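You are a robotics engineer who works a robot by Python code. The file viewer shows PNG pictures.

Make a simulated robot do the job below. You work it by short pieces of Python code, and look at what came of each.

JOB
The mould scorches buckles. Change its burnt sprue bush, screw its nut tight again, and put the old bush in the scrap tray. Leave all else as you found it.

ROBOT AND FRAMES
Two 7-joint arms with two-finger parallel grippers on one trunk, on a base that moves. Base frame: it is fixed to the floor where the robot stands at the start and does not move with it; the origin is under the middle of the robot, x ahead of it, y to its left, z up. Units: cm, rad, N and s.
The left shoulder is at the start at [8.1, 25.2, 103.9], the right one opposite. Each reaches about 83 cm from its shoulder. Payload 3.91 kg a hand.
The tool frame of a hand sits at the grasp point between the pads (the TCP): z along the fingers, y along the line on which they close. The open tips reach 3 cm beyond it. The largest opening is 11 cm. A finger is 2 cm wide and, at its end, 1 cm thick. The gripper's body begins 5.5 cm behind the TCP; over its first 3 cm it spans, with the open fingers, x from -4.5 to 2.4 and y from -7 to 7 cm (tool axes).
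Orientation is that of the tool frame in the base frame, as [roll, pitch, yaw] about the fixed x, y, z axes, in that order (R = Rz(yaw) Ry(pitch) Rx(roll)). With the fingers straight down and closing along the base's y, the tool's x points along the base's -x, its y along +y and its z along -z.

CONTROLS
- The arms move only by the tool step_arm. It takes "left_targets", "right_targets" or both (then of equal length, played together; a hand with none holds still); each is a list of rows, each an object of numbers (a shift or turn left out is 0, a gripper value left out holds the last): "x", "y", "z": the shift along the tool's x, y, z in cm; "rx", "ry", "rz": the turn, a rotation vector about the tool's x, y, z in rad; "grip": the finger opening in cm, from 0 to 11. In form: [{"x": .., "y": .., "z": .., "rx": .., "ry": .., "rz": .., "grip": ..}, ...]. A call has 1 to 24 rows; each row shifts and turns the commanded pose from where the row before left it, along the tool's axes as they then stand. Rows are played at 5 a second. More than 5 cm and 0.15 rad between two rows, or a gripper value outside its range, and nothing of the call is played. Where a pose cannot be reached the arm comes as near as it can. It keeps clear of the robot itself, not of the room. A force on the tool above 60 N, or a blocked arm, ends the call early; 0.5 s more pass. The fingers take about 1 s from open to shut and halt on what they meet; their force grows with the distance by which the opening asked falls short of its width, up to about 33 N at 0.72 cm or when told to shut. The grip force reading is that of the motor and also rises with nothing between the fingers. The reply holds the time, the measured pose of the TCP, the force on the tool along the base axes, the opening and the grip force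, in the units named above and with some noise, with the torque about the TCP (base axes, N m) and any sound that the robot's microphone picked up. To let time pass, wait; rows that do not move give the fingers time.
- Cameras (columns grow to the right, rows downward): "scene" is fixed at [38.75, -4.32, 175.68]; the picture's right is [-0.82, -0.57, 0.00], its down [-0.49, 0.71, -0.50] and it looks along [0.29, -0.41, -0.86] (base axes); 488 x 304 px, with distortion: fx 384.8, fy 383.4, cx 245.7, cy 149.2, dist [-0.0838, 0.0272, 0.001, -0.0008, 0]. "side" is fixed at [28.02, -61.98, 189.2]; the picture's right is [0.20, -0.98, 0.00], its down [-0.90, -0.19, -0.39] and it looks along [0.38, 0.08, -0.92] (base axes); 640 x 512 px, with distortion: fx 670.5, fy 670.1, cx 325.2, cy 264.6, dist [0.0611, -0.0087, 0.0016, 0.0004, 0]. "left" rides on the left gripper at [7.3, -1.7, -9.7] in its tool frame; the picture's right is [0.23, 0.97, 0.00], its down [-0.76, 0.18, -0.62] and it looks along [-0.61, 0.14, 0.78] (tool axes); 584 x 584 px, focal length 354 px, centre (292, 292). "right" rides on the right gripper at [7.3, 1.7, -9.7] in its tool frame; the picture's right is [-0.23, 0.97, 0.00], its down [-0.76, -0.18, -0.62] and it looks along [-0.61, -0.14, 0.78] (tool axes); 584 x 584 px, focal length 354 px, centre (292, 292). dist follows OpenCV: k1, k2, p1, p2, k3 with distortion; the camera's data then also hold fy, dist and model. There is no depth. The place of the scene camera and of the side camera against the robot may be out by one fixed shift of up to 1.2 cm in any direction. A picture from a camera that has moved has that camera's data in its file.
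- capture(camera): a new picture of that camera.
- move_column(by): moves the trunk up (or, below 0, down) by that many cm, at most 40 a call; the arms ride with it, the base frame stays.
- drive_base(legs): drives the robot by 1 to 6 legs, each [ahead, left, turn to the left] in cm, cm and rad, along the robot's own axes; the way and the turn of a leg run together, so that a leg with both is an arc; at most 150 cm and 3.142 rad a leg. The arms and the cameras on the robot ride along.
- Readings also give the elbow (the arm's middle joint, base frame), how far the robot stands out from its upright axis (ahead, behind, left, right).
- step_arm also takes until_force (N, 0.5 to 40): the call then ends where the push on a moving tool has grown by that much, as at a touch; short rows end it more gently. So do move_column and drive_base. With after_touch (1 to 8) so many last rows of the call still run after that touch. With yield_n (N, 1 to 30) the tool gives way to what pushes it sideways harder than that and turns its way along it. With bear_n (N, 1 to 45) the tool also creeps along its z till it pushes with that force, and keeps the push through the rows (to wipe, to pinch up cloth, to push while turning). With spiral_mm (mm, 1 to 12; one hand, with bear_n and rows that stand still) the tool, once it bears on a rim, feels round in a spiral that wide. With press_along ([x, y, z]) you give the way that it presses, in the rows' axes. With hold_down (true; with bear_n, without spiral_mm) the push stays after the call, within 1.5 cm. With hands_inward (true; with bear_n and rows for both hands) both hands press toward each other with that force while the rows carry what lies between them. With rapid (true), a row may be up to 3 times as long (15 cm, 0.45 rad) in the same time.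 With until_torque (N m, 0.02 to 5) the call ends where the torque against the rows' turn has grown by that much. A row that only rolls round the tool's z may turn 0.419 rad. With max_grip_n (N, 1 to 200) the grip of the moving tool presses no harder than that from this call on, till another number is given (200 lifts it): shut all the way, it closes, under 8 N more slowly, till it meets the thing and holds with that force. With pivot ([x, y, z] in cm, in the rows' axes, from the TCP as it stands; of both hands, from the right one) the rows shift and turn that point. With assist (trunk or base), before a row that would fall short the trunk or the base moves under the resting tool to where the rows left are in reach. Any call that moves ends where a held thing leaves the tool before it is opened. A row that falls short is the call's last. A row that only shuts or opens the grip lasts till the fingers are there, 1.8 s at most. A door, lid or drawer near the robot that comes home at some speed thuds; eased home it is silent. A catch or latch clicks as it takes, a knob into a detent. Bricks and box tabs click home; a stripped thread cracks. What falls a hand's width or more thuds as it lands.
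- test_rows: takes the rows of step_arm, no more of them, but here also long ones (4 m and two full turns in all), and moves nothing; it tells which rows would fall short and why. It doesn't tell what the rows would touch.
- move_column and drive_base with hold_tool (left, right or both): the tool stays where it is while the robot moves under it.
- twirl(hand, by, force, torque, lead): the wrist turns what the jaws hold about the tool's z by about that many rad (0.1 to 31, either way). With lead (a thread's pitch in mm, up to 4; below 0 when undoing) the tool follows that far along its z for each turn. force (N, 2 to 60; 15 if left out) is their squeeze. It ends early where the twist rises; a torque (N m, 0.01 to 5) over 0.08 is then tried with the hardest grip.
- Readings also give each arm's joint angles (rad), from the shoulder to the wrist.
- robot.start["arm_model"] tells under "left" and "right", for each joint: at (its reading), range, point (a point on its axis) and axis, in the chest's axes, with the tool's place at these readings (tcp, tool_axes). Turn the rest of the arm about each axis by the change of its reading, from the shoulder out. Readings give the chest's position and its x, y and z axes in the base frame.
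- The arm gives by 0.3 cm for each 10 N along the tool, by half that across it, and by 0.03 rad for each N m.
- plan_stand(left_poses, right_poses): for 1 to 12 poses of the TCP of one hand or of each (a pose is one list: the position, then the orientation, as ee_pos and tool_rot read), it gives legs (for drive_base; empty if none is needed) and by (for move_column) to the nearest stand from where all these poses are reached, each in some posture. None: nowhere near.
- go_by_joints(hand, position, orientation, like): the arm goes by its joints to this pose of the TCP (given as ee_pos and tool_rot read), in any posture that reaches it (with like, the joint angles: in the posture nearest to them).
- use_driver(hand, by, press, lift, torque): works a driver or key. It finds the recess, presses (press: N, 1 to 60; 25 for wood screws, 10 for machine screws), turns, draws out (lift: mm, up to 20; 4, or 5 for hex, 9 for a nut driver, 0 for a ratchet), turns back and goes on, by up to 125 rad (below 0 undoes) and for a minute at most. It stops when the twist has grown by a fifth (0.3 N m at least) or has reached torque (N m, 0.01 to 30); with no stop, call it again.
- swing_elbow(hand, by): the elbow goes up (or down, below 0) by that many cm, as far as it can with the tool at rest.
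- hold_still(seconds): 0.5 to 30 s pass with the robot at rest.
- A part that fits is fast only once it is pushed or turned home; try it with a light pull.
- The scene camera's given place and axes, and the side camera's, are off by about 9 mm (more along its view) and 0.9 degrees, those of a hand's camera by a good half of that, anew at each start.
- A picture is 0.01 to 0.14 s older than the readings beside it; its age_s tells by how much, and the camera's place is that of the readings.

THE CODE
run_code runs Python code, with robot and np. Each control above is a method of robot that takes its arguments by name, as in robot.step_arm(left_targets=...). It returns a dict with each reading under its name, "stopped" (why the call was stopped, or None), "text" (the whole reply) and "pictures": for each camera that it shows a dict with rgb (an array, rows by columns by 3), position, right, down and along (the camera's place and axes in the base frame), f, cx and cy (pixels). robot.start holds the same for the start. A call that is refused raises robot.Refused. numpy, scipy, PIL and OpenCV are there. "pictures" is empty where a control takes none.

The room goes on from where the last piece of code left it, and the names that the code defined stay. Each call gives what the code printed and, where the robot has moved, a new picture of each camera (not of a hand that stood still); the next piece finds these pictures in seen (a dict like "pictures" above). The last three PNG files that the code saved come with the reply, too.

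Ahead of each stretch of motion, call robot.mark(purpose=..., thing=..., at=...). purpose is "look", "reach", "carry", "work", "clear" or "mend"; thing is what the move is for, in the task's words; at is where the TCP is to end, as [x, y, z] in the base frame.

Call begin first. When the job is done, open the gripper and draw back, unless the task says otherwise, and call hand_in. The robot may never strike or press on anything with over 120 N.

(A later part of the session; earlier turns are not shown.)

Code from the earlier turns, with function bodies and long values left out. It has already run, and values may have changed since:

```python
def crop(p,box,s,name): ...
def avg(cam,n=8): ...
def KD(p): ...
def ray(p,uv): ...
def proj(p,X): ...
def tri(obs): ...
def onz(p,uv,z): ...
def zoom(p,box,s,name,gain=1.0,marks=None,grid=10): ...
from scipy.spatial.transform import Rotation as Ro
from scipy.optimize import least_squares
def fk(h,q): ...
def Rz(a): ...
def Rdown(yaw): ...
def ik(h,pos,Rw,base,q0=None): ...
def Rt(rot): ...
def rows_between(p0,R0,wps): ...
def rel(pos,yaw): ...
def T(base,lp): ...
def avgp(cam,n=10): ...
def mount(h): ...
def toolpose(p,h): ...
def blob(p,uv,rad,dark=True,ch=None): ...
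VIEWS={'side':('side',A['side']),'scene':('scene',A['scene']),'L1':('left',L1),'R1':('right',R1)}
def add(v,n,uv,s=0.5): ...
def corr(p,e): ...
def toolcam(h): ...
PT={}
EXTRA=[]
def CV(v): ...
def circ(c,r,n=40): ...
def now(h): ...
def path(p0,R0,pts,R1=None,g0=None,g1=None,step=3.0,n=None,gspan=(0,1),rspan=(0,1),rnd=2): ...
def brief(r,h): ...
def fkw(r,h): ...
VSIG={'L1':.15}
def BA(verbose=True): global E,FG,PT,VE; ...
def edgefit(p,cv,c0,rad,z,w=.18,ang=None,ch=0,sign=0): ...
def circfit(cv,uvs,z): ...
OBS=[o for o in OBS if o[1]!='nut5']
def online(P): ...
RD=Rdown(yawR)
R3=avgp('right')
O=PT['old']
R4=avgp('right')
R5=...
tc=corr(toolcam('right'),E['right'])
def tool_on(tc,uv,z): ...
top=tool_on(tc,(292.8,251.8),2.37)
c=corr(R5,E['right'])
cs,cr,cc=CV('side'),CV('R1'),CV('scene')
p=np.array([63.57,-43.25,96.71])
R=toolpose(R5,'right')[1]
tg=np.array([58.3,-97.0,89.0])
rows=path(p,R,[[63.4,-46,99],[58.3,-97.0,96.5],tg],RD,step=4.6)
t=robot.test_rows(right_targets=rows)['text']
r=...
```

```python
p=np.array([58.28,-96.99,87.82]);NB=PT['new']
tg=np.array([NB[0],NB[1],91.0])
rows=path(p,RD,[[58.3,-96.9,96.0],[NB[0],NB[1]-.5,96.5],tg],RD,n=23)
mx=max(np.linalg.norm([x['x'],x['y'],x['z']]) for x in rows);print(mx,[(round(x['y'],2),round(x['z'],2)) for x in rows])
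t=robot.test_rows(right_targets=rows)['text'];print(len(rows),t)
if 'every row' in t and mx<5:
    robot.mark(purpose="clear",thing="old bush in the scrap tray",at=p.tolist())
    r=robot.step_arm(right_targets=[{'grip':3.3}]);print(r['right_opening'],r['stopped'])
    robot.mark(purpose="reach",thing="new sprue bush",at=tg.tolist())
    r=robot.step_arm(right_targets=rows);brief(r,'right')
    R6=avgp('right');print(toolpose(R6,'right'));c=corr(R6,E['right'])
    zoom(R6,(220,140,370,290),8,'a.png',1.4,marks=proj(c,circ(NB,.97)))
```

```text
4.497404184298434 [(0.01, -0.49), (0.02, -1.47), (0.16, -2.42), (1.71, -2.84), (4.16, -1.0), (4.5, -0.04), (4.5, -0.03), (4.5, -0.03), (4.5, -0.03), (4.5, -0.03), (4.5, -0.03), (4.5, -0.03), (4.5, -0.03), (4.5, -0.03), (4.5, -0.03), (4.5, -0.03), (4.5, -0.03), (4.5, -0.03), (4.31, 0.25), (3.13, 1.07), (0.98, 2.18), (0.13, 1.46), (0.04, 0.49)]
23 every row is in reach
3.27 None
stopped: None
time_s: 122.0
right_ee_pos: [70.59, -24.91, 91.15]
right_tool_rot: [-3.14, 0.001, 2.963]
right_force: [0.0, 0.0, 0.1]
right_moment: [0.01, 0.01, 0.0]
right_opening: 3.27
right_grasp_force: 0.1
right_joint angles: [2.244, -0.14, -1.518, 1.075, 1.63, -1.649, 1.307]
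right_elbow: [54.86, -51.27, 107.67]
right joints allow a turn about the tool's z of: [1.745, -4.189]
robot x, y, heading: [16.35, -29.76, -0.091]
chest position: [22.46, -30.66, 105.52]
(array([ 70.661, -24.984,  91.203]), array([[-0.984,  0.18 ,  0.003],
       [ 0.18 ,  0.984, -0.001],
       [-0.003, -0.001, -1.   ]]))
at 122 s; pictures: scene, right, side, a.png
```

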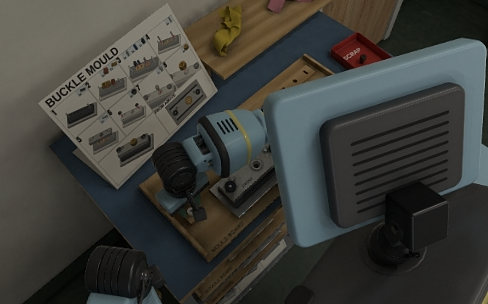

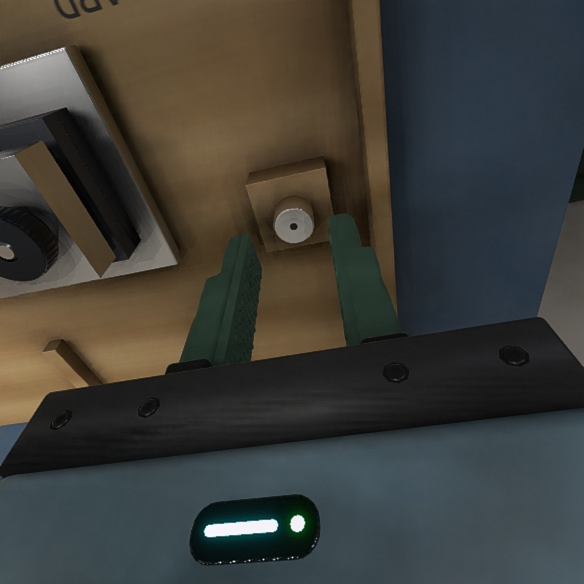

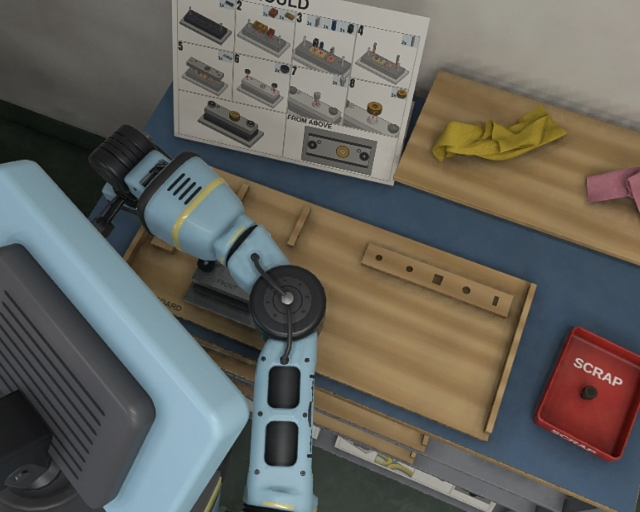

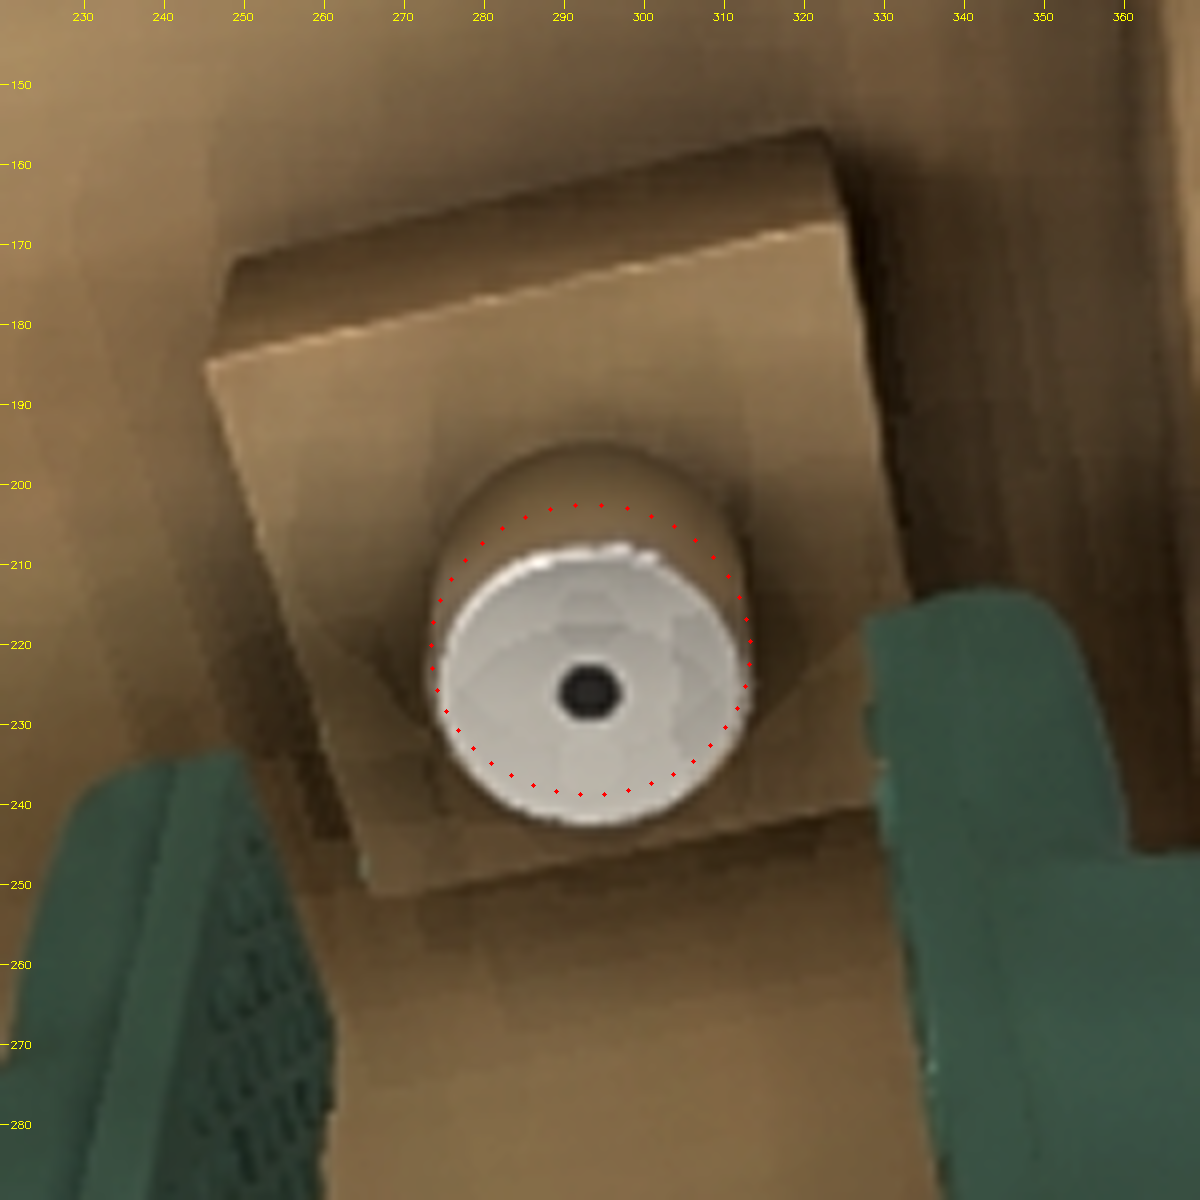

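```python
zoom(R6,(0,30,200,300),5,'a.png',1.4,marks=proj(corr(R6,E['right']),list(PT.values())))
VIEWS['R6']=('right',R6);VSIG['R6']=.08
add('R6','new',blob(R6,(293.3,226),7),.3)
add('R6','pFL',(76,45.5),1);add('R6','tFL',(42.5,141),1);add('R6','pBL',(179,263.5),1);add('R6','tBL',(101.5,277.5),1.2)
BA();NB=PT['new']
t,R=toolpose(corr(R6,VE['R6']),'right');print(t,R.T@(NB-t))
c=CV('R6')
for z in (86.2,86.3,86.4,86.5): print(z,onz(c,(293.3,226),z),[round(np.linalg.norm((onz(c,uv,z)-onz(c,(293.3,226),z))[:2]),3) for uv in[(273,223),(313.6,223),(293.3,242.8)]])
```

```text
cost 96.07676447049508 fg [ 0.967  3.024  0.099 -0.    -0.   ]
side [0.    0.026 0.046] [-0.316 -0.132  0.284]
scene [-0.376 -0.041  0.869] [ 0.045 -0.168  0.563]
left [-0.084  0.108 -0.576] [-0.246  0.058  0.078]
right [ 0.029  0.221 -1.142] [ 0.592 -0.192 -0.269]
L1 [0.194 0.003 0.1  ] [-0.057 -0.011  0.03 ]
R1 [ 0.007 -0.011  0.005] [-0.045 -0.035  0.014]
L2 [-0.055 -0.027 -0.059] [0.098 0.016 0.029]
L3 [ 0.025 -0.013  0.015] [-0.033 -0.02  -0.002]
L4 [0.041 0.009 0.013] [-0.069 -0.034  0.078]
L5 [ 0.076  0.031 -0.094] [ 0.101 -0.039 -0.033]
R2 [ 0.009  0.029 -0.002] [-0.039  0.013  0.034]
R3 [-0.059  0.012  0.082] [ 0.037 -0.036  0.006]
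R6 [-0.185 -0.055  0.082] [ 0.166 -0.028 -0.124]
h1 [ 70.458 -81.457  84.231] [0.135 0.142 0.152]
h2 [ 71.403 -76.525  84.231] [0.117 0.131 0.149]
h3 [ 72.315 -71.648  84.235] [0.125 0.119 0.149]
h4 [ 73.279 -66.739  84.239] [0.114 0.109 0.148]
h5 [ 74.313 -61.345  84.242] [0.106 0.096 0.149]
kL [ 65.226 -34.393  90.441] [0.044 0.041 0.085]
kR [ 62.366 -49.603  90.445] [0.039 0.039 0.086]
new [ 70.506 -25.056  86.376] [0.072 0.069 0.11 ]
nut [ 63.551 -43.281  90.598] [0.045 0.027 0.095]
old [ 63.55  -43.286  90.243] [0.047 0.029 0.105]
pBL [ 71.176 -32.844  84.087] [0.09  0.085 0.11 ]
pBR [ 67.176 -53.348  84.083] [0.075 0.081 0.109]
pFL [ 60.348 -30.604  84.08 ] [0.049 0.058 0.106]
pFR [ 56.489 -51.333  84.079] [0.053 0.059 0.109]
pinL [ 66.235 -36.437  89.642] [0.07  0.055 0.106]
pinR [ 64.063 -48.094  89.64 ] [0.05  0.041 0.102]
tBL [ 68.257 -33.446  88.784] [0.056 0.054 0.098]
tBR [ 64.852 -51.643  88.727] [0.056 0.056 0.101]
tFL [ 62.825 -32.264  88.695] [0.051 0.062 0.099]
tFR [ 59.351 -50.599  88.711] [0.041 0.049 0.1  ]
  res side pFL [-1.044 -0.263]
  res side tFL [-1.167 -0.488]
  res scene tFL [-1.828  0.387]
  res L5 tBR [-0.454 -1.697]
  res R6 tFL [-13.415  10.046]
  res R6 tBL [ 3.991 -2.841]
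[ 70.447 -25.034  91.263] [-0.063 -0.002  4.887]
86.2 [ 70.59  -25.091  86.2  ] [np.float64(1.011), np.float64(1.011), np.float64(0.95)]
86.3 [ 70.543 -25.07   86.3  ] [np.float64(1.005), np.float64(1.004), np.float64(0.944)]
86.4 [ 70.495 -25.049  86.4  ] [np.float64(0.998), np.float64(0.998), np.float64(0.938)]
86.5 [ 70.448 -25.028  86.5  ] [np.float64(0.992), np.float64(0.992), np.float64(0.932)]
at 122 s; pictures: a.png
```

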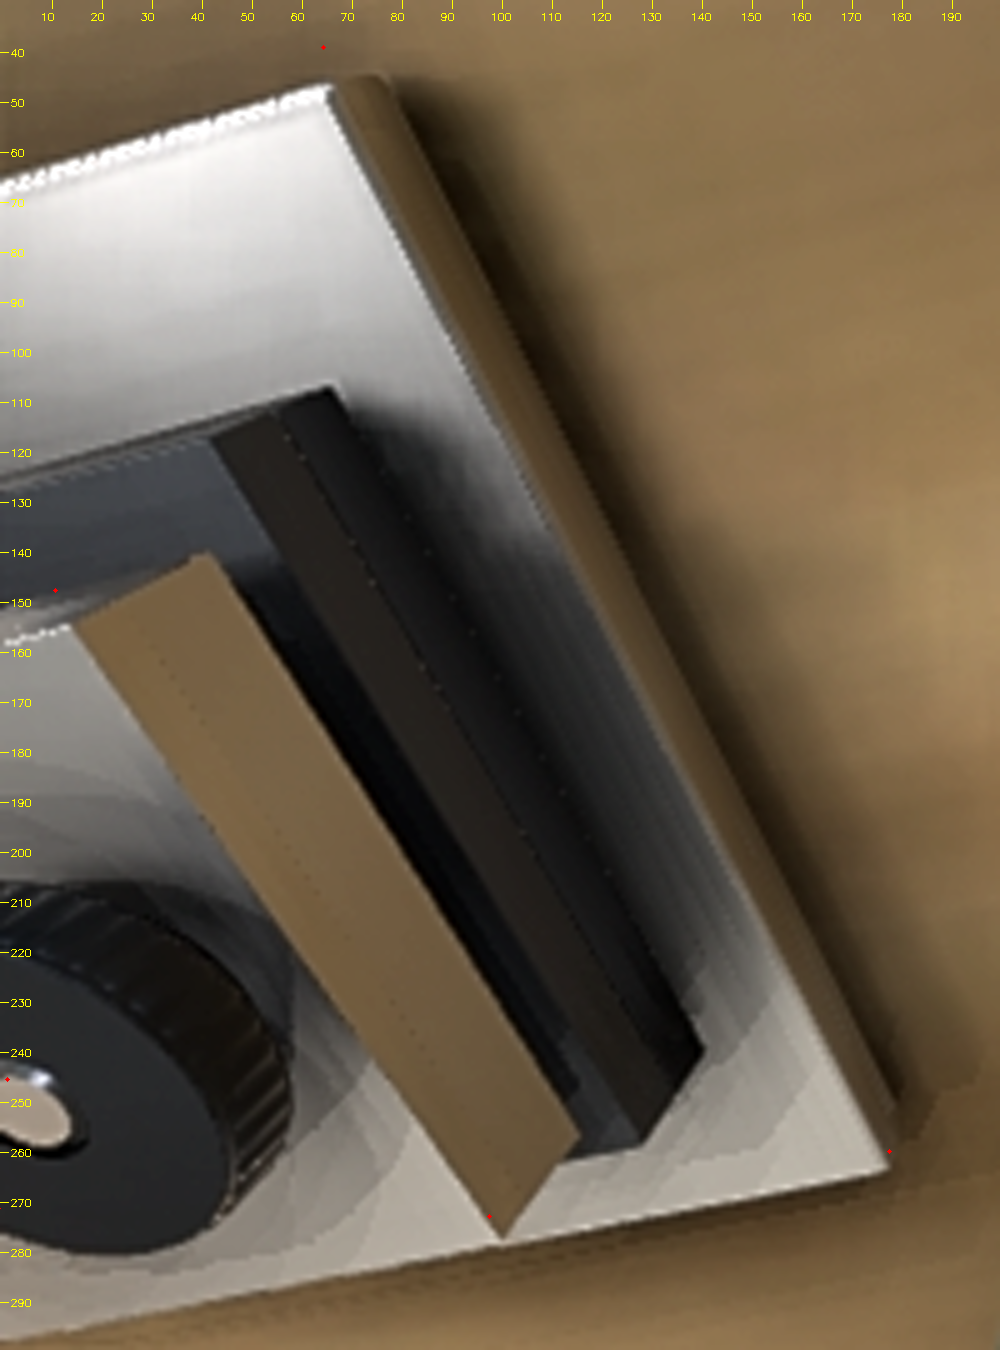

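```python
OBS=[o for o in OBS if not(o[0]=='R6' and o[1]!='new')];VSIG['R6']=.15
add('R6','pFL',(66,47),1);add('R6','tFL',(14,154.5),1);add('R6','pBL',(178,263.3),1);add('R6','tBL',(100.2,277.5),1)
BA();NB=PT['new'];O=PT['old']
t,R=toolpose(corr(R6,VE['R6']),'right');dN=R.T@(NB-t);print(t,dN)
t,R=toolpose(corr(R3,VE['R3']),'right');print(t,R.T@(O-t))
```

```text
cost 34.2922600012869 fg [ 0.967  3.023  0.094 -0.    -0.   ]
side [0.024 0.161 0.035] [-0.226 -0.153  0.164]
scene [-0.264 -0.141  0.697] [ 0.004 -0.235  0.44 ]
left [-0.066  0.087 -0.568] [-0.33   0.007 -0.02 ]
right [ 0.03   0.126 -1.126] [ 0.262 -0.188 -0.244]
L1 [0.21  0.002 0.037] [-0.07  -0.018  0.007]
R1 [-0. -0. -0.] [ 0.    -0.001 -0.   ]
L2 [-0.062 -0.029 -0.055] [ 0.076  0.025 -0.013]
L3 [ 0.032 -0.017  0.019] [-0.041 -0.025 -0.003]
L4 [0.046 0.005 0.027] [-0.058 -0.037  0.042]
L5 [ 0.031  0.019 -0.068] [ 0.079 -0.031 -0.022]
R2 [-0.012  0.028 -0.013] [ 0.006  0.017 -0.011]
R3 [-0.061 -0.003  0.104] [ 0.028 -0.055 -0.066]
R6 [-0.201  0.071 -0.015] [ 0.03  -0.014  0.021]
h1 [ 70.528 -81.431  84.327] [0.133 0.14  0.149]
h2 [ 71.459 -76.504  84.327] [0.115 0.13  0.146]
h3 [ 72.369 -71.626  84.33 ] [0.123 0.118 0.145]
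h4 [ 73.31  -66.7    84.333] [0.113 0.108 0.145]
h5 [ 74.333 -61.316  84.335] [0.105 0.095 0.146]
kL [ 65.182 -34.44   90.496] [0.041 0.04  0.081]
kR [ 62.358 -49.587  90.506] [0.037 0.038 0.081]
new [ 70.566 -24.948  86.251] [0.07  0.072 0.107]
nut [ 63.528 -43.288  90.653] [0.043 0.027 0.092]
old [ 63.526 -43.295  90.301] [0.046 0.029 0.101]
pBL [ 71.123 -32.716  84.185] [0.085 0.081 0.105]
pBR [ 67.143 -53.301  84.187] [0.071 0.079 0.104]
pFL [ 60.325 -30.724  84.185] [0.047 0.057 0.101]
pFR [ 56.525 -51.317  84.182] [0.052 0.058 0.104]
pinL [ 66.179 -36.482  89.718] [0.068 0.054 0.102]
pinR [ 64.044 -48.08   89.716] [0.047 0.04  0.098]
tBL [ 68.201 -33.48   88.883] [0.051 0.05  0.088]
tBR [ 64.814 -51.582  88.888] [0.05  0.053 0.091]
tFL [ 62.72  -32.451  88.886] [0.044 0.05  0.087]
tFR [ 59.334 -50.538  88.884] [0.039 0.046 0.089]
  res scene tBL [-0.32  -1.074]
  res scene tFL [-1.145 -0.278]
  res L4 tFR [-1.04   0.437]
  res R3 tFR [-1.076 -0.078]
[ 70.454 -24.914  91.184] [-0.105 -0.01   4.933]
[ 63.585 -43.358  92.655] [0.081 0.061 2.354]
at 122 s; pictures: none, as the robot has not moved
```

```python
d=dN-[0.01,0,2.35]
rows=[{'x':float(d[0]*.6),'y':float(d[1]*.6),'z':float(d[2]*.3)},{'x':float(d[0]*.4),'y':float(d[1]*.4),'z':float(d[2]*.45),'grip':3.0},{'z':float(d[2]*.25),'grip':2.7},{},{'grip':0},{},{}]
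robot.mark(purpose="reach",thing="new sprue bush",at=[float(NB[0]),float(NB[1]),88.6])
r=robot.step_arm(right_targets=rows,max_grip_n=25);brief(r,'right')
R7=avgp('right');print(toolpose(R7,'right'));rR7=r
print(blob(R7,(293,251),8))
zoom(R7,(220,170,370,300),8,'a.png',1.4)
```

```text
stopped: None
time_s: 123.8
right_ee_pos: [70.8, -24.96, 88.46]
right_tool_rot: [-3.14, 0.001, 2.963]
right_force: [0.4, 0.3, 0.6]
right_mean force: [0.03, -0.48, -0.39]
right_moment: [-0.05, -0.04, 0.01]
right_opening: 1.89
right_grasp_force: 22.2
right_joint angles: [2.197, -0.141, -1.538, 1.077, 1.597, -1.616, 1.307]
right_elbow: [54.72, -51.16, 106.01]
right joints allow a turn about the tool's z of: [1.745, -4.189]
robot x, y, heading: [16.35, -29.76, -0.091]
chest position: [22.45, -30.67, 105.51]
(array([ 70.732, -24.96 ,  88.568]), array([[-0.984,  0.18 ,  0.002],
       [ 0.18 ,  0.984, -0.002],
       [-0.002, -0.001, -1.   ]]))
(np.float64(292.52), np.float64(254.57))
at 124 s; pictures: scene, right, side, a.png
```

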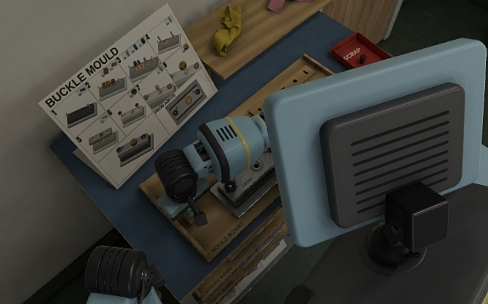

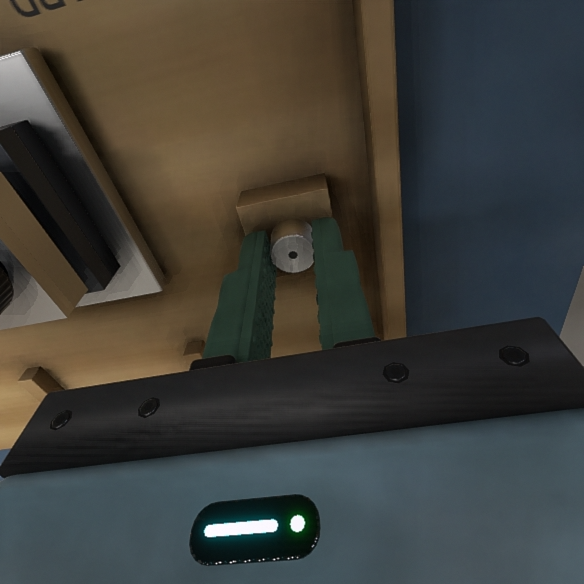

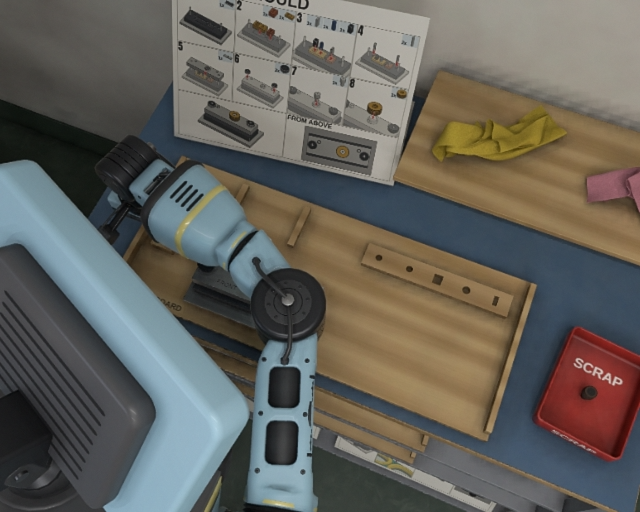

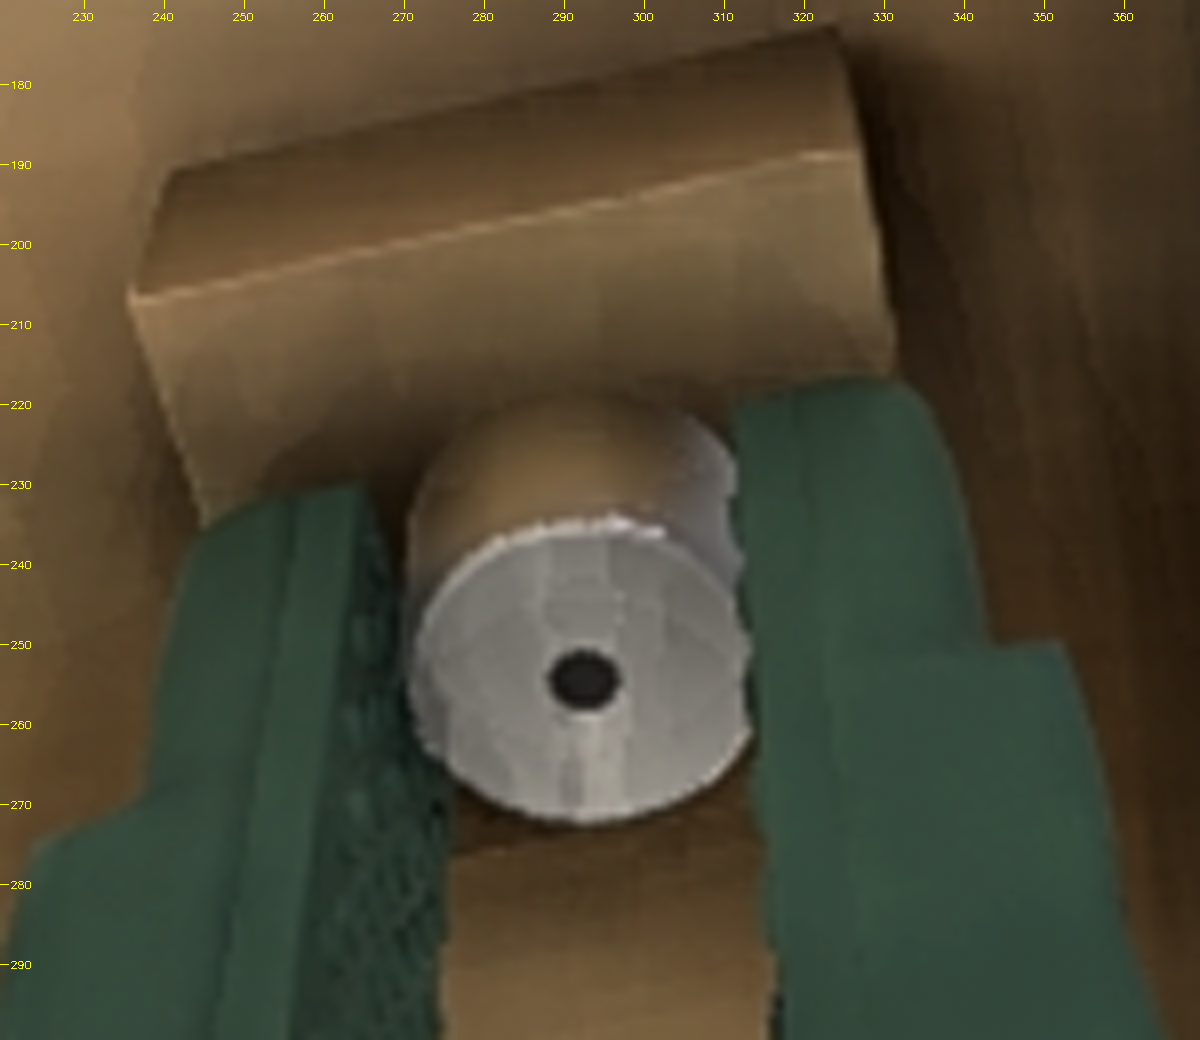

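```python
p=np.array([70.72,-24.96,88.54])
tg=np.array([63.57,-43.27,96.2])
rows=path(p,RD,[p+[0,0,9.3],[63.57,-43.27,97.8],tg],RD,n=13)
print([(round(x['x'],2),round(x['y'],2),round(x['z'],2)) for x in rows])
t=robot.test_rows(right_targets=rows)['text'];print(len(rows),t)
if 'every row' in t:
    robot.mark(purpose="carry",thing="new sprue bush",at=tg.tolist())
    r=robot.step_arm(right_targets=rows);brief(r,'right')
    R8=avgp('right');print(toolpose(R8,'right'));c=corr(R8,E['right']);rR8=r
    print(blob(R8,(293,254),8))
    zoom(R8,(220,150,370,300),8,'a.png',1.6,marks=proj(c,circ([O[0],O[1],89.4],1.3)))
```

```text
[(0.0, 0.0, -0.51), (0.0, 0.0, -1.54), (0.0, 0.0, -2.48), (0.15, -0.79, -2.54), (0.38, -1.97, -1.55), (0.5, -2.56, -0.55), (0.51, -2.6, -0.12), (0.51, -2.61, 0.01), (0.51, -2.61, 0.01), (0.51, -2.61, 0.09), (0.47, -2.42, 0.21), (0.22, -1.12, 0.79), (0.0, 0.0, 0.51)]
13 every row is in reach
stopped: None
time_s: 126.7
right_ee_pos: [63.52, -43.21, 96.04]
right_tool_rot: [-3.14, 0.001, 2.963]
right_force: [0.5, 0.1, -0.9]
right_moment: [0.02, -0.01, -0.01]
right_opening: 1.89
right_grasp_force: 22.4
right_joint angles: [2.309, 0.464, -1.424, 1.78, 1.751, -1.752, 1.429]
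right_elbow: [51.25, -70.93, 109.29]
right joints allow a turn about the tool's z of: [1.571, -4.363]
robot x, y, heading: [16.35, -29.76, -0.091]
chest position: [22.51, -30.64, 104.89]
(array([ 63.585, -43.406,  96.132]), array([[-0.984,  0.179,  0.001],
       [ 0.179,  0.984, -0.002],
       [-0.001, -0.002, -1.   ]]))
(np.float64(292.51), np.float64(254.6))
at 127 s; pictures: scene, right, side, a.png
```

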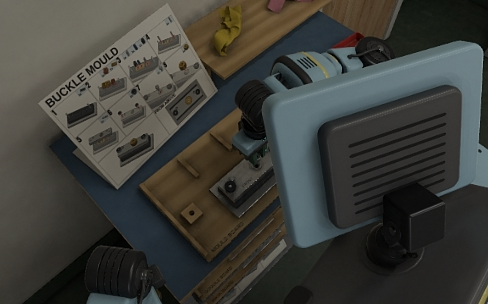

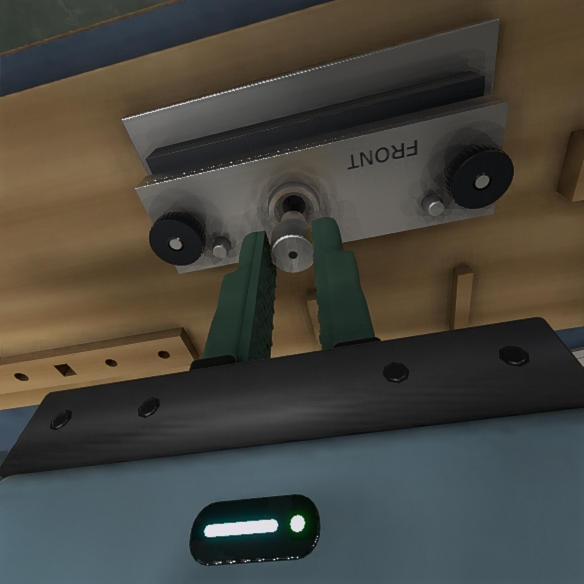

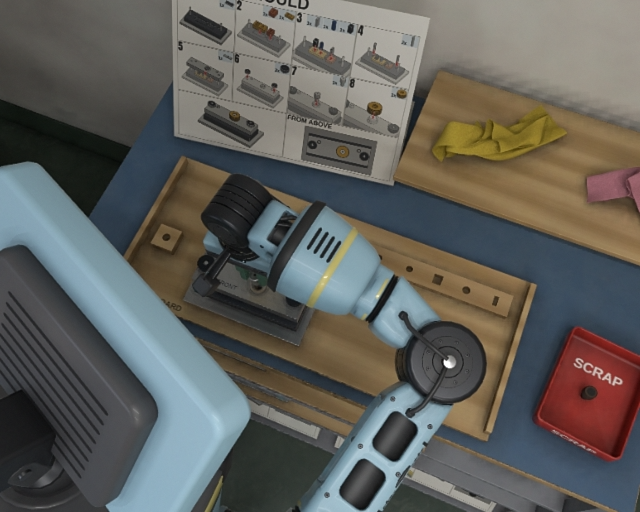

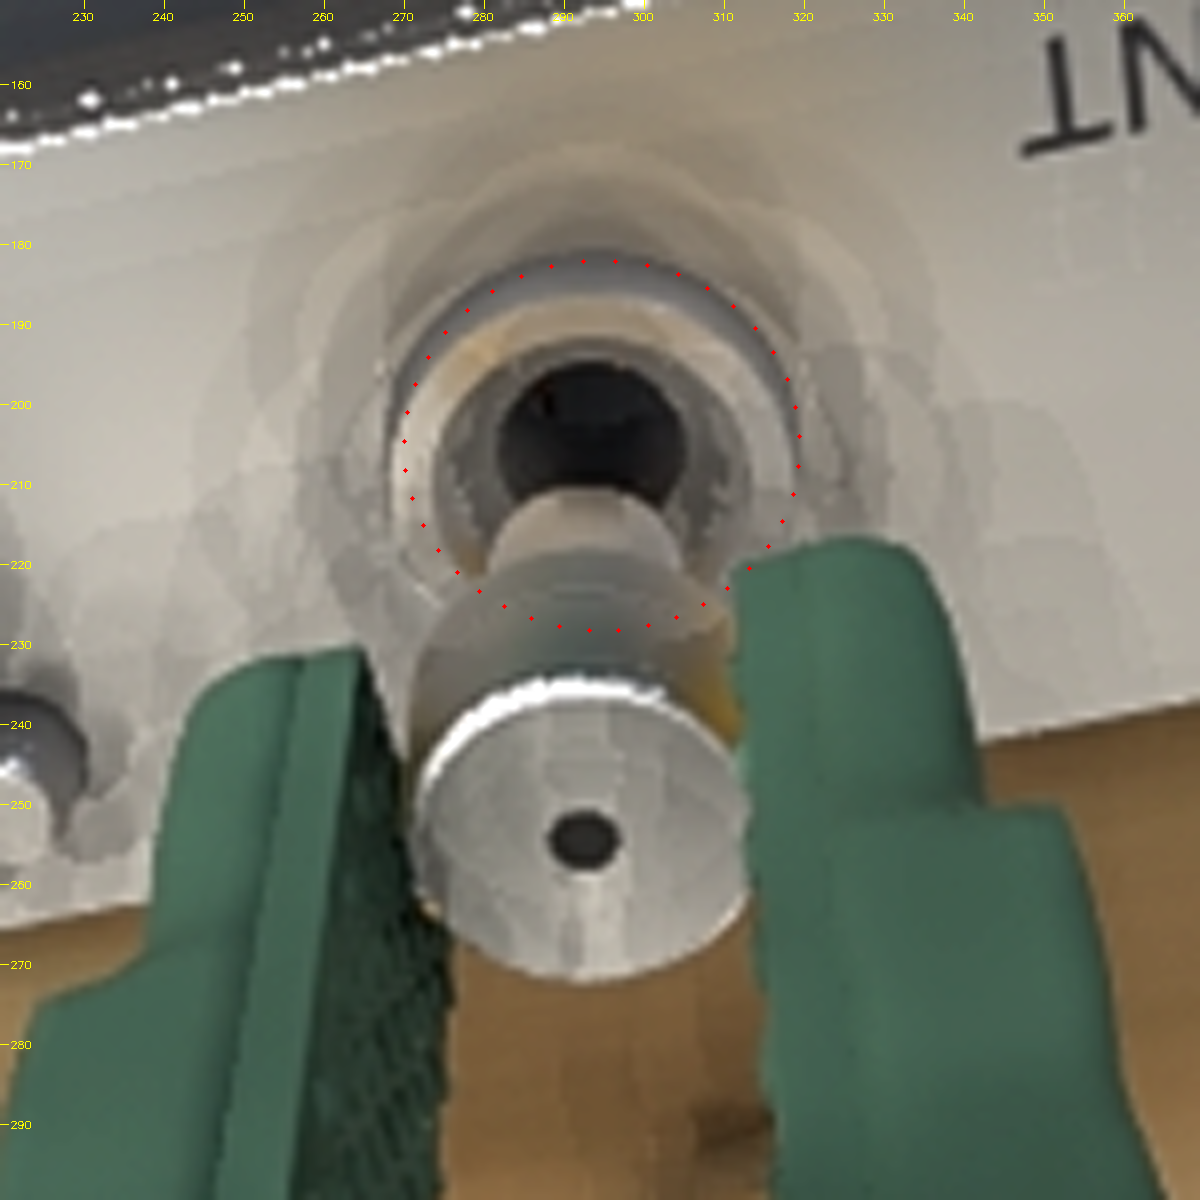

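```python
for v,p_ in [('R4',R4),('R5',R5),('R8',R8)]:
    VIEWS[v]=('right',p_);VSIG[v]=.12
    c=corr(p_,E['right'])
    for n,rad in [('kR',8),('kL',11)]:
        uv=proj(c,PT[n])[0];b=blob(p_,uv,rad,False);add(v,n,b,.5);print(v,n,uv,b)
add('R4','old',(292.8,251.8),.4)
add('R5','bore',(293.6,199.9),.3);add('R8','bore',(293.4,205.3),.3)
add('R5','pFR',(125,116),1);add('R5','pFL',(495,17.5),1);add('R5','tFR',(139.5,183),1);add('R5','tFL',(503,99),1)
add('R8','pFR',(122,119.5),1);add('R8','pFL',(499,19),1);add('R8','tFR',(135.5,188.5),1);add('R8','tFL',(508.5,102.5),1)
EXTRA.append(lambda P:(P['bore'][:2]-P['old'][:2])/.015)
BA(False);O=PT['old'];print(O,PT['bore'])
for v in['R4','R5','R8']:
    t,R=toolpose(corr(VIEWS[v][1],VE[v]),'right');print(v,t,R.T@(PT['bore']-t),R.T@(O-t))
tc=corr(toolcam('right'),E['right'])
print('new in tool',[tool_on(tc,(292.5,254.6),z) for z in(2.15,2.2,2.25,2.3)],'old',tool_on(tc,(292.8,251.8),2.37))
```

```text
R4 kR [152.484 279.574] (np.float64(154.51), np.float64(280.31))
R4 kL [515.523 210.041] (np.float64(517.35), np.float64(211.33))
R5 kR [176.585 234.972] (np.float64(178.23), np.float64(237.48))
R5 kL [476.431 172.386] (np.float64(476.82), np.float64(175.99))
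R8 kR [176.267 240.203] (np.float64(175.35), np.float64(243.46))
R8 kL [483.809 176.831] (np.float64(481.76), np.float64(181.13))
[ 63.533 -43.294  90.325] [ 63.531 -43.3    88.832]
R4 [ 63.538 -43.287  92.697] [ 0.029 -0.007  3.864] [ 0.018 -0.004  2.372]
R5 [ 63.463 -43.295  96.669] [-0.03   0.02   7.837] [-0.038  0.024  6.344]
R8 [ 63.462 -43.282  96.075] [-0.068  0.006  7.243] [-0.07  0.01  5.75]
new in tool [array([ 0.013, -0.007,  2.15 ]), array([-0.017, -0.015,  2.2  ]), array([-0.048, -0.022,  2.25 ]), array([-0.079, -0.029,  2.3  ])] old [0.014 0.005 2.37 ]
at 127 s; pictures: none, as the robot has not moved
```

```python
robot.mark(purpose="work",thing="new sprue bush",at=[63.53,-43.29,92.5])
rows=[{'x':-.06,'y':.015,'z':.7},{'z':.7},{'z':.4},{'z':.3},{'z':.3},{'z':.3},{'z':.3},{'z':.25},{'z':.2},{'z':.2},{'z':.15},{'z':.15}]
r=robot.step_arm(right_targets=rows,until_force=8);brief(r,'right')
R9=avgp('right');print(toolpose(R9,'right'))
print(blob(R9,(293,254),8))
zoom(R9,(220,170,370,300),8,'a.png',1.6)
def pnp(p_,h,extra=()):
    c=corr(p_,E[h]);ob=[(n,blob(p_,proj(c,PT[n])[0],rad,False)) for n,rad in extra]
    def f(e):
        cv=corr(corr(p_,e),E[h]);return np.r_[np.concatenate([(proj(cv,PT[n])[0]-uv)/.5 for n,uv in ob]),e[:3]/.12,e[3:]/.002]
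    e=least_squares(f,np.zeros(6)).x;return corr(p_,e)
q=pnp(R9,'right',[('kR',9),('kL',12)]);print(toolpose(q,'right')[0])
cv=corr(q,E['right']);o,d=ray(cv,blob(R9,(293,254),8));s=((O-o)[:2]@d[:2])/(d[:2]@d[:2]);print('new top',o+s*d,'old top',O)
```

```text
stopped: stopped in row 12 (right hand): the force on the tool changed by as much as was asked; the commanded pose now lies on the row's line, as far along as the tool got
time_s: 130.0
right_ee_pos: [63.59, -43.18, 92.61]
right_tool_rot: [-3.14, 0.001, 2.961]
right_force: [-0.3, -0.5, 2.2]
right_moment: [0.03, -0.01, -0.02]
right_opening: 1.89
right_grasp_force: 22.4
right_joint angles: [2.25, 0.471, -1.452, 1.808, 1.686, -1.709, 1.436]
right_elbow: [51.04, -71.26, 107.02]
right joints allow a turn about the tool's z of: [1.571, -4.363]
robot x, y, heading: [16.35, -29.76, -0.091]
chest position: [22.5, -30.64, 104.89]
stopped in row 12 (right hand): the force on the tool changed by as much as was asked; the commanded pose now lies on the row's line, as far along as the tool got
(array([ 63.561, -43.231,  92.515]), array([[-0.984,  0.18 ,  0.002],
       [ 0.18 ,  0.984, -0.001],
       [-0.002, -0.   , -1.   ]]))
(np.float64(292.51), np.float64(254.61))
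[ 63.554 -43.258  92.587]
new top [ 63.546 -43.266  90.435] old top [ 63.533 -43.294  90.325]
at 130 s; pictures: scene, right, side, a.png
```

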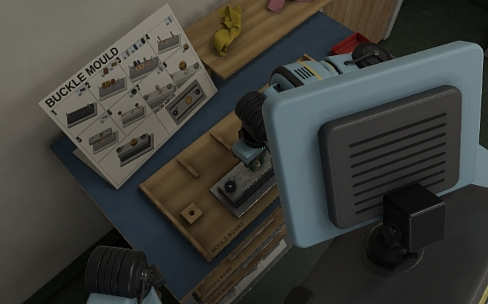

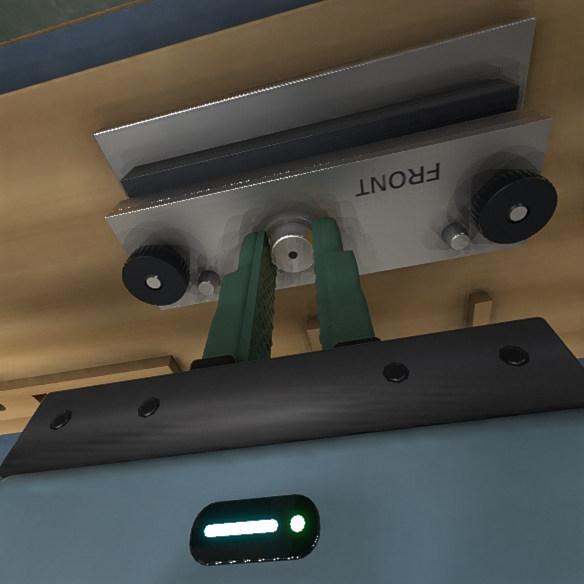

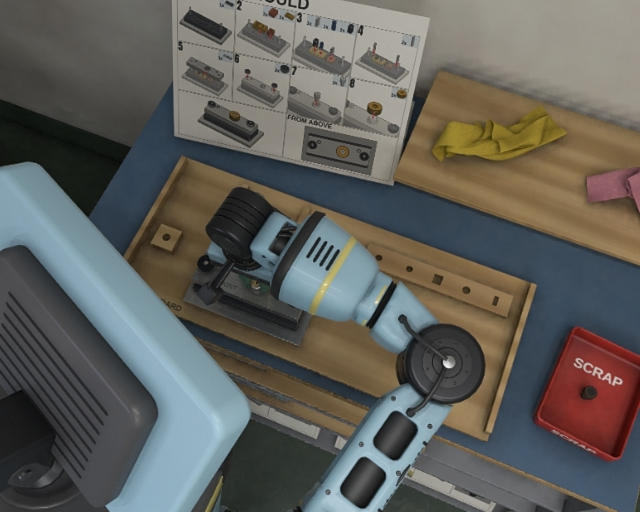

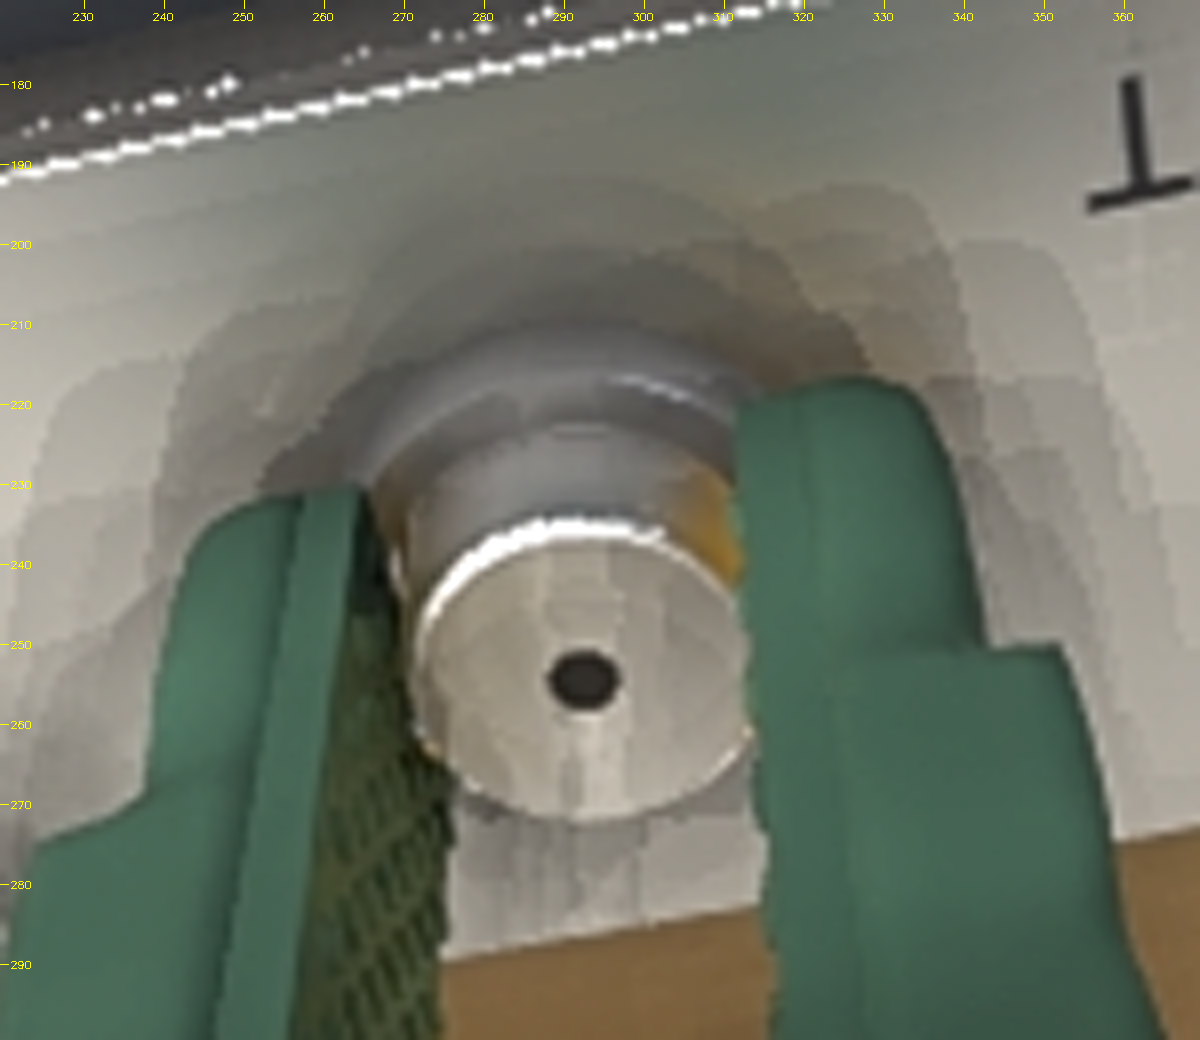

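```python
robot.mark(purpose="clear",thing="new sprue bush",at=[63.55,-43.27,93.0])
r=robot.step_arm(right_targets=[{'grip':3.2},{'z':-.4}]);brief(r,'right')
R10=avgp('right');print(toolpose(R10,'right'))
b=blob(R10,(293,249),8);print(b)
zoom(R10,(220,170,370,300),8,'a.png',1.6)
q=pnp(R10,'right',[('kR',9),('kL',12)]);print(toolpose(q,'right')[0])
cv=corr(q,E['right']);o,d=ray(cv,b);s=((O-o)[:2]@d[:2])/(d[:2]@d[:2]);print('new top',o+s*d,'old top',O)
for v,uv in [('R3',(293.6,250.4)),('R4',(292.8,251.8))]:
    q=pnp(VIEWS[v][1],'right',[('kR',9),('kL',12)]);cv=corr(q,E['right']);o,d=ray(cv,uv);s=((O-o)[:2]@d[:2])/(d[:2]@d[:2]);print(v,o+s*d)
```

```text
stopped: None
time_s: 131.0
right_ee_pos: [63.53, -43.15, 92.92]
right_tool_rot: [-3.14, 0.001, 2.961]
right_force: [-0.3, -1.0, 0.0]
right_moment: [0.0, -0.03, 0.02]
right_opening: 3.18
right_grasp_force: 0.0
right_joint angles: [2.255, 0.471, -1.447, 1.805, 1.693, -1.714, 1.436]
right_elbow: [51.46, -71.2, 107.44]
right joints allow a turn about the tool's z of: [1.571, -4.363]
robot x, y, heading: [16.35, -29.76, -0.091]
chest position: [22.5, -30.64, 104.89]
(array([ 63.651, -43.224,  92.946]), array([[-0.984,  0.18 ,  0.001],
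       [ 0.18 ,  0.984, -0.001],
       [-0.001, -0.   , -1.   ]]))
(np.float64(292.16), np.float64(247.97))
[ 63.569 -43.253  92.985]
new top [ 63.543 -43.272  90.304] old top [ 63.533 -43.294  90.325]
R3 [ 63.533 -43.295  90.332]
R4 [ 63.541 -43.278  90.335]
at 131 s; pictures: scene, right, side, a.png
```

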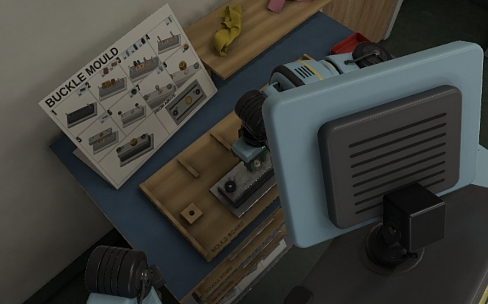

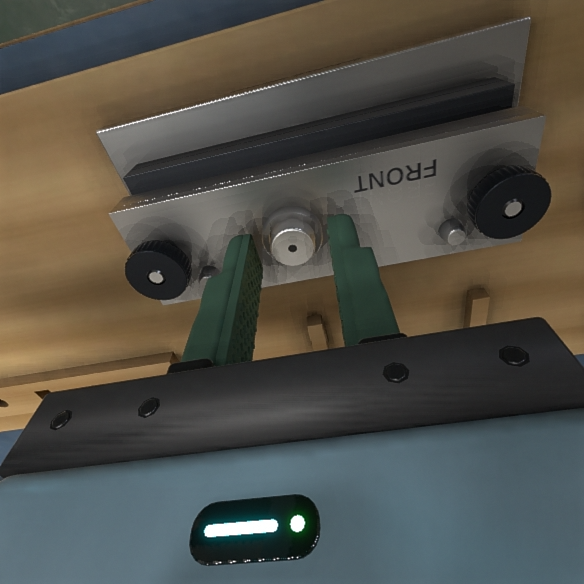

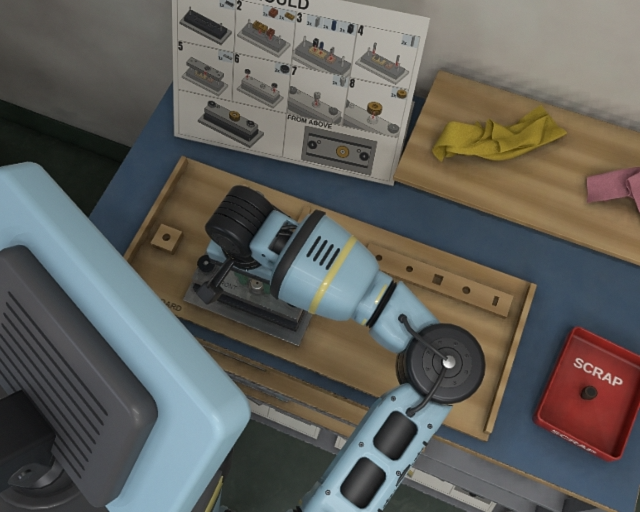

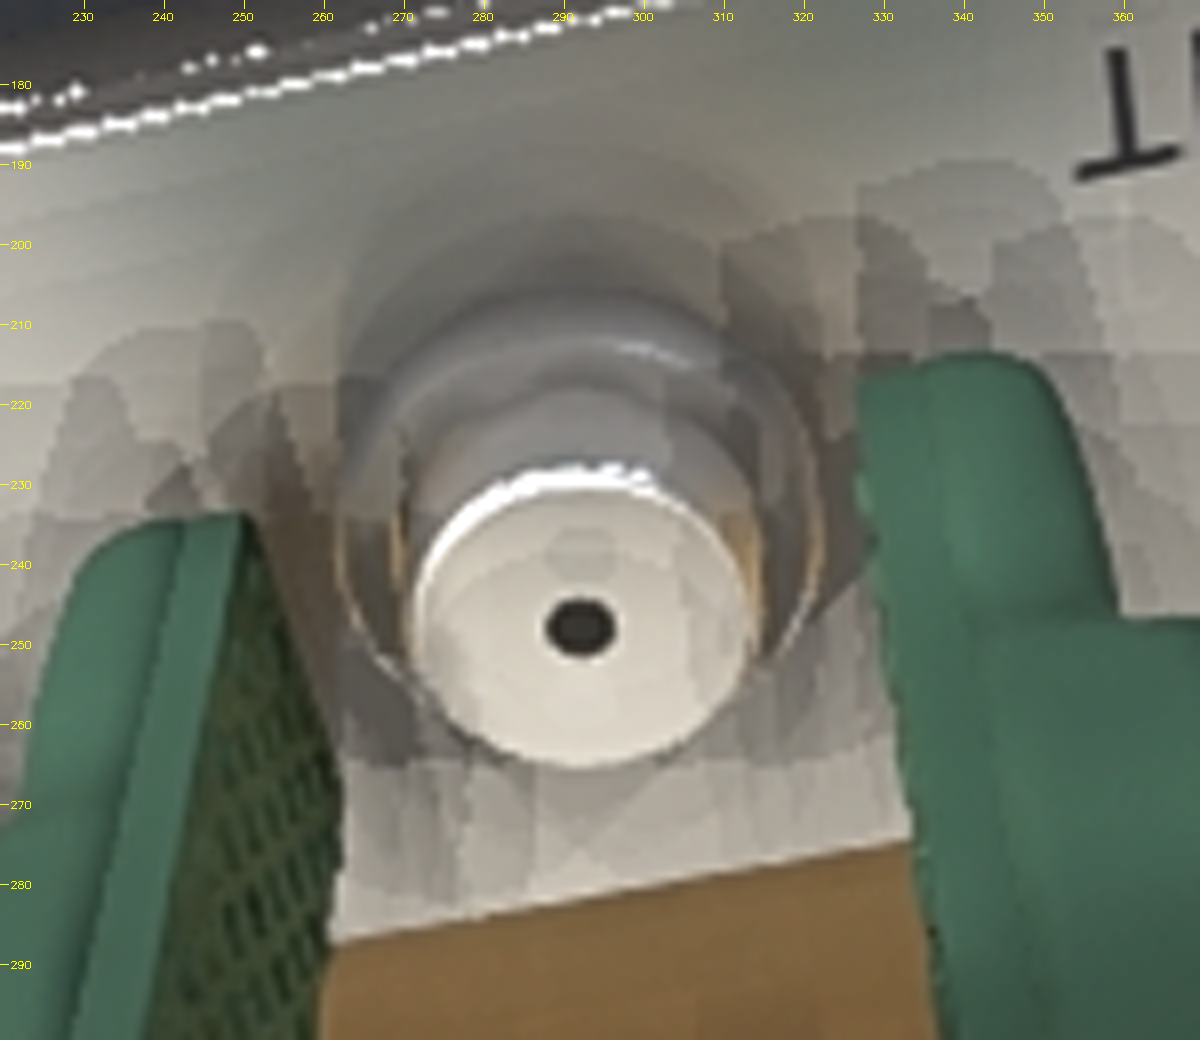

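```python
pr=np.array([63.56,-43.24,92.96]);pl=np.array([62.0,-4.0,99.05]);Rl_=now('left')[1]
print(now('left'))
tr=np.array([54,-76,102.]);tl=np.array([63.55,-43.27,95.3])
rr=path(pr,RD,[pr+[0,0,6],tr],RD,3.2,8,n=14,gspan=(.25,1))
rl=path(pl,Rl_,[[63.55,-43.27,98.5],tl],Rdown(1.157-np.pi),n=14)
print(Ro.from_matrix(Rl_.T@Rdown(1.157-np.pi)).as_rotvec(),max(np.linalg.norm([x['x'],x['y'],x['z']]) for x in rr+rl))
t=robot.test_rows(left_targets=rl,right_targets=rr)['text'];print(t)
if 'every row' in t:
    robot.mark(purpose="carry",thing="nut",at=tl.tolist())
    r=robot.step_arm(left_targets=rl,right_targets=rr);print(r['text'])
    L8=avgp('left');print(toolpose(L8,'left'))
    zoom(L8,(200,130,380,340),6,'a.png',1.3,marks=proj(corr(L8,E['left']),list(PT.values())))
```

```text
(array([61.923, -4.024, 99.292]), array([[ 0.402,  0.916, -0.005],
       [ 0.916, -0.402,  0.001],
       [-0.001, -0.004, -1.   ]]))
[-0.004  0.001  0.   ] 3.694390302777906
every row is in reach
time_s: 134.5
left_ee_pos: [63.64, -43.15, 95.49]
left_tool_rot: [-3.139, 0.004, 1.158]
left_force: [-0.4, -0.1, -0.6]
left_moment: [0.0, -0.01, -0.01]
left_opening: 3.66
left_grasp_force: 19.5
left_joint angles: [2.41, -0.038, -1.571, 1.344, -1.319, 1.616, 2.639]
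left_elbow: [57.96, -12.64, 112.04]
right_ee_pos: [53.93, -76.01, 101.88]
right_tool_rot: [3.141, 0.002, 2.956]
right_force: [-0.1, -0.2, 0.6]
right_moment: [-0.01, -0.01, -0.02]
right_opening: 7.96
right_grasp_force: 0.1
right_joint angles: [2.384, 1.33, -1.295, 1.927, 1.812, -2.011, 0.75]
right_elbow: [29.01, -88.16, 106.83]
left joints allow a turn about the tool's z of: [5.585, -0.349]
right joints allow a turn about the tool's z of: [2.269, -3.665]
trunk travel left (down, up): [-30.0, 21.4]
robot x, y, heading: [16.35, -29.76, -0.091]
stands out: [54.6, 31.5, 30.9, 63.8]
chest position: [22.49, -30.64, 104.94]
chest axes: [[0.8295, -0.0776, -0.5531], [0.0932, 0.9956, 0.0], [0.5507, -0.0515, 0.8331]]
(array([ 63.602, -43.23 ,  95.385]), array([[ 0.402,  0.916, -0.004],
       [ 0.916, -0.402,  0.   ],
       [-0.002, -0.004, -1.   ]]))
at 135 s; pictures: scene, right, left, side, a.png
```

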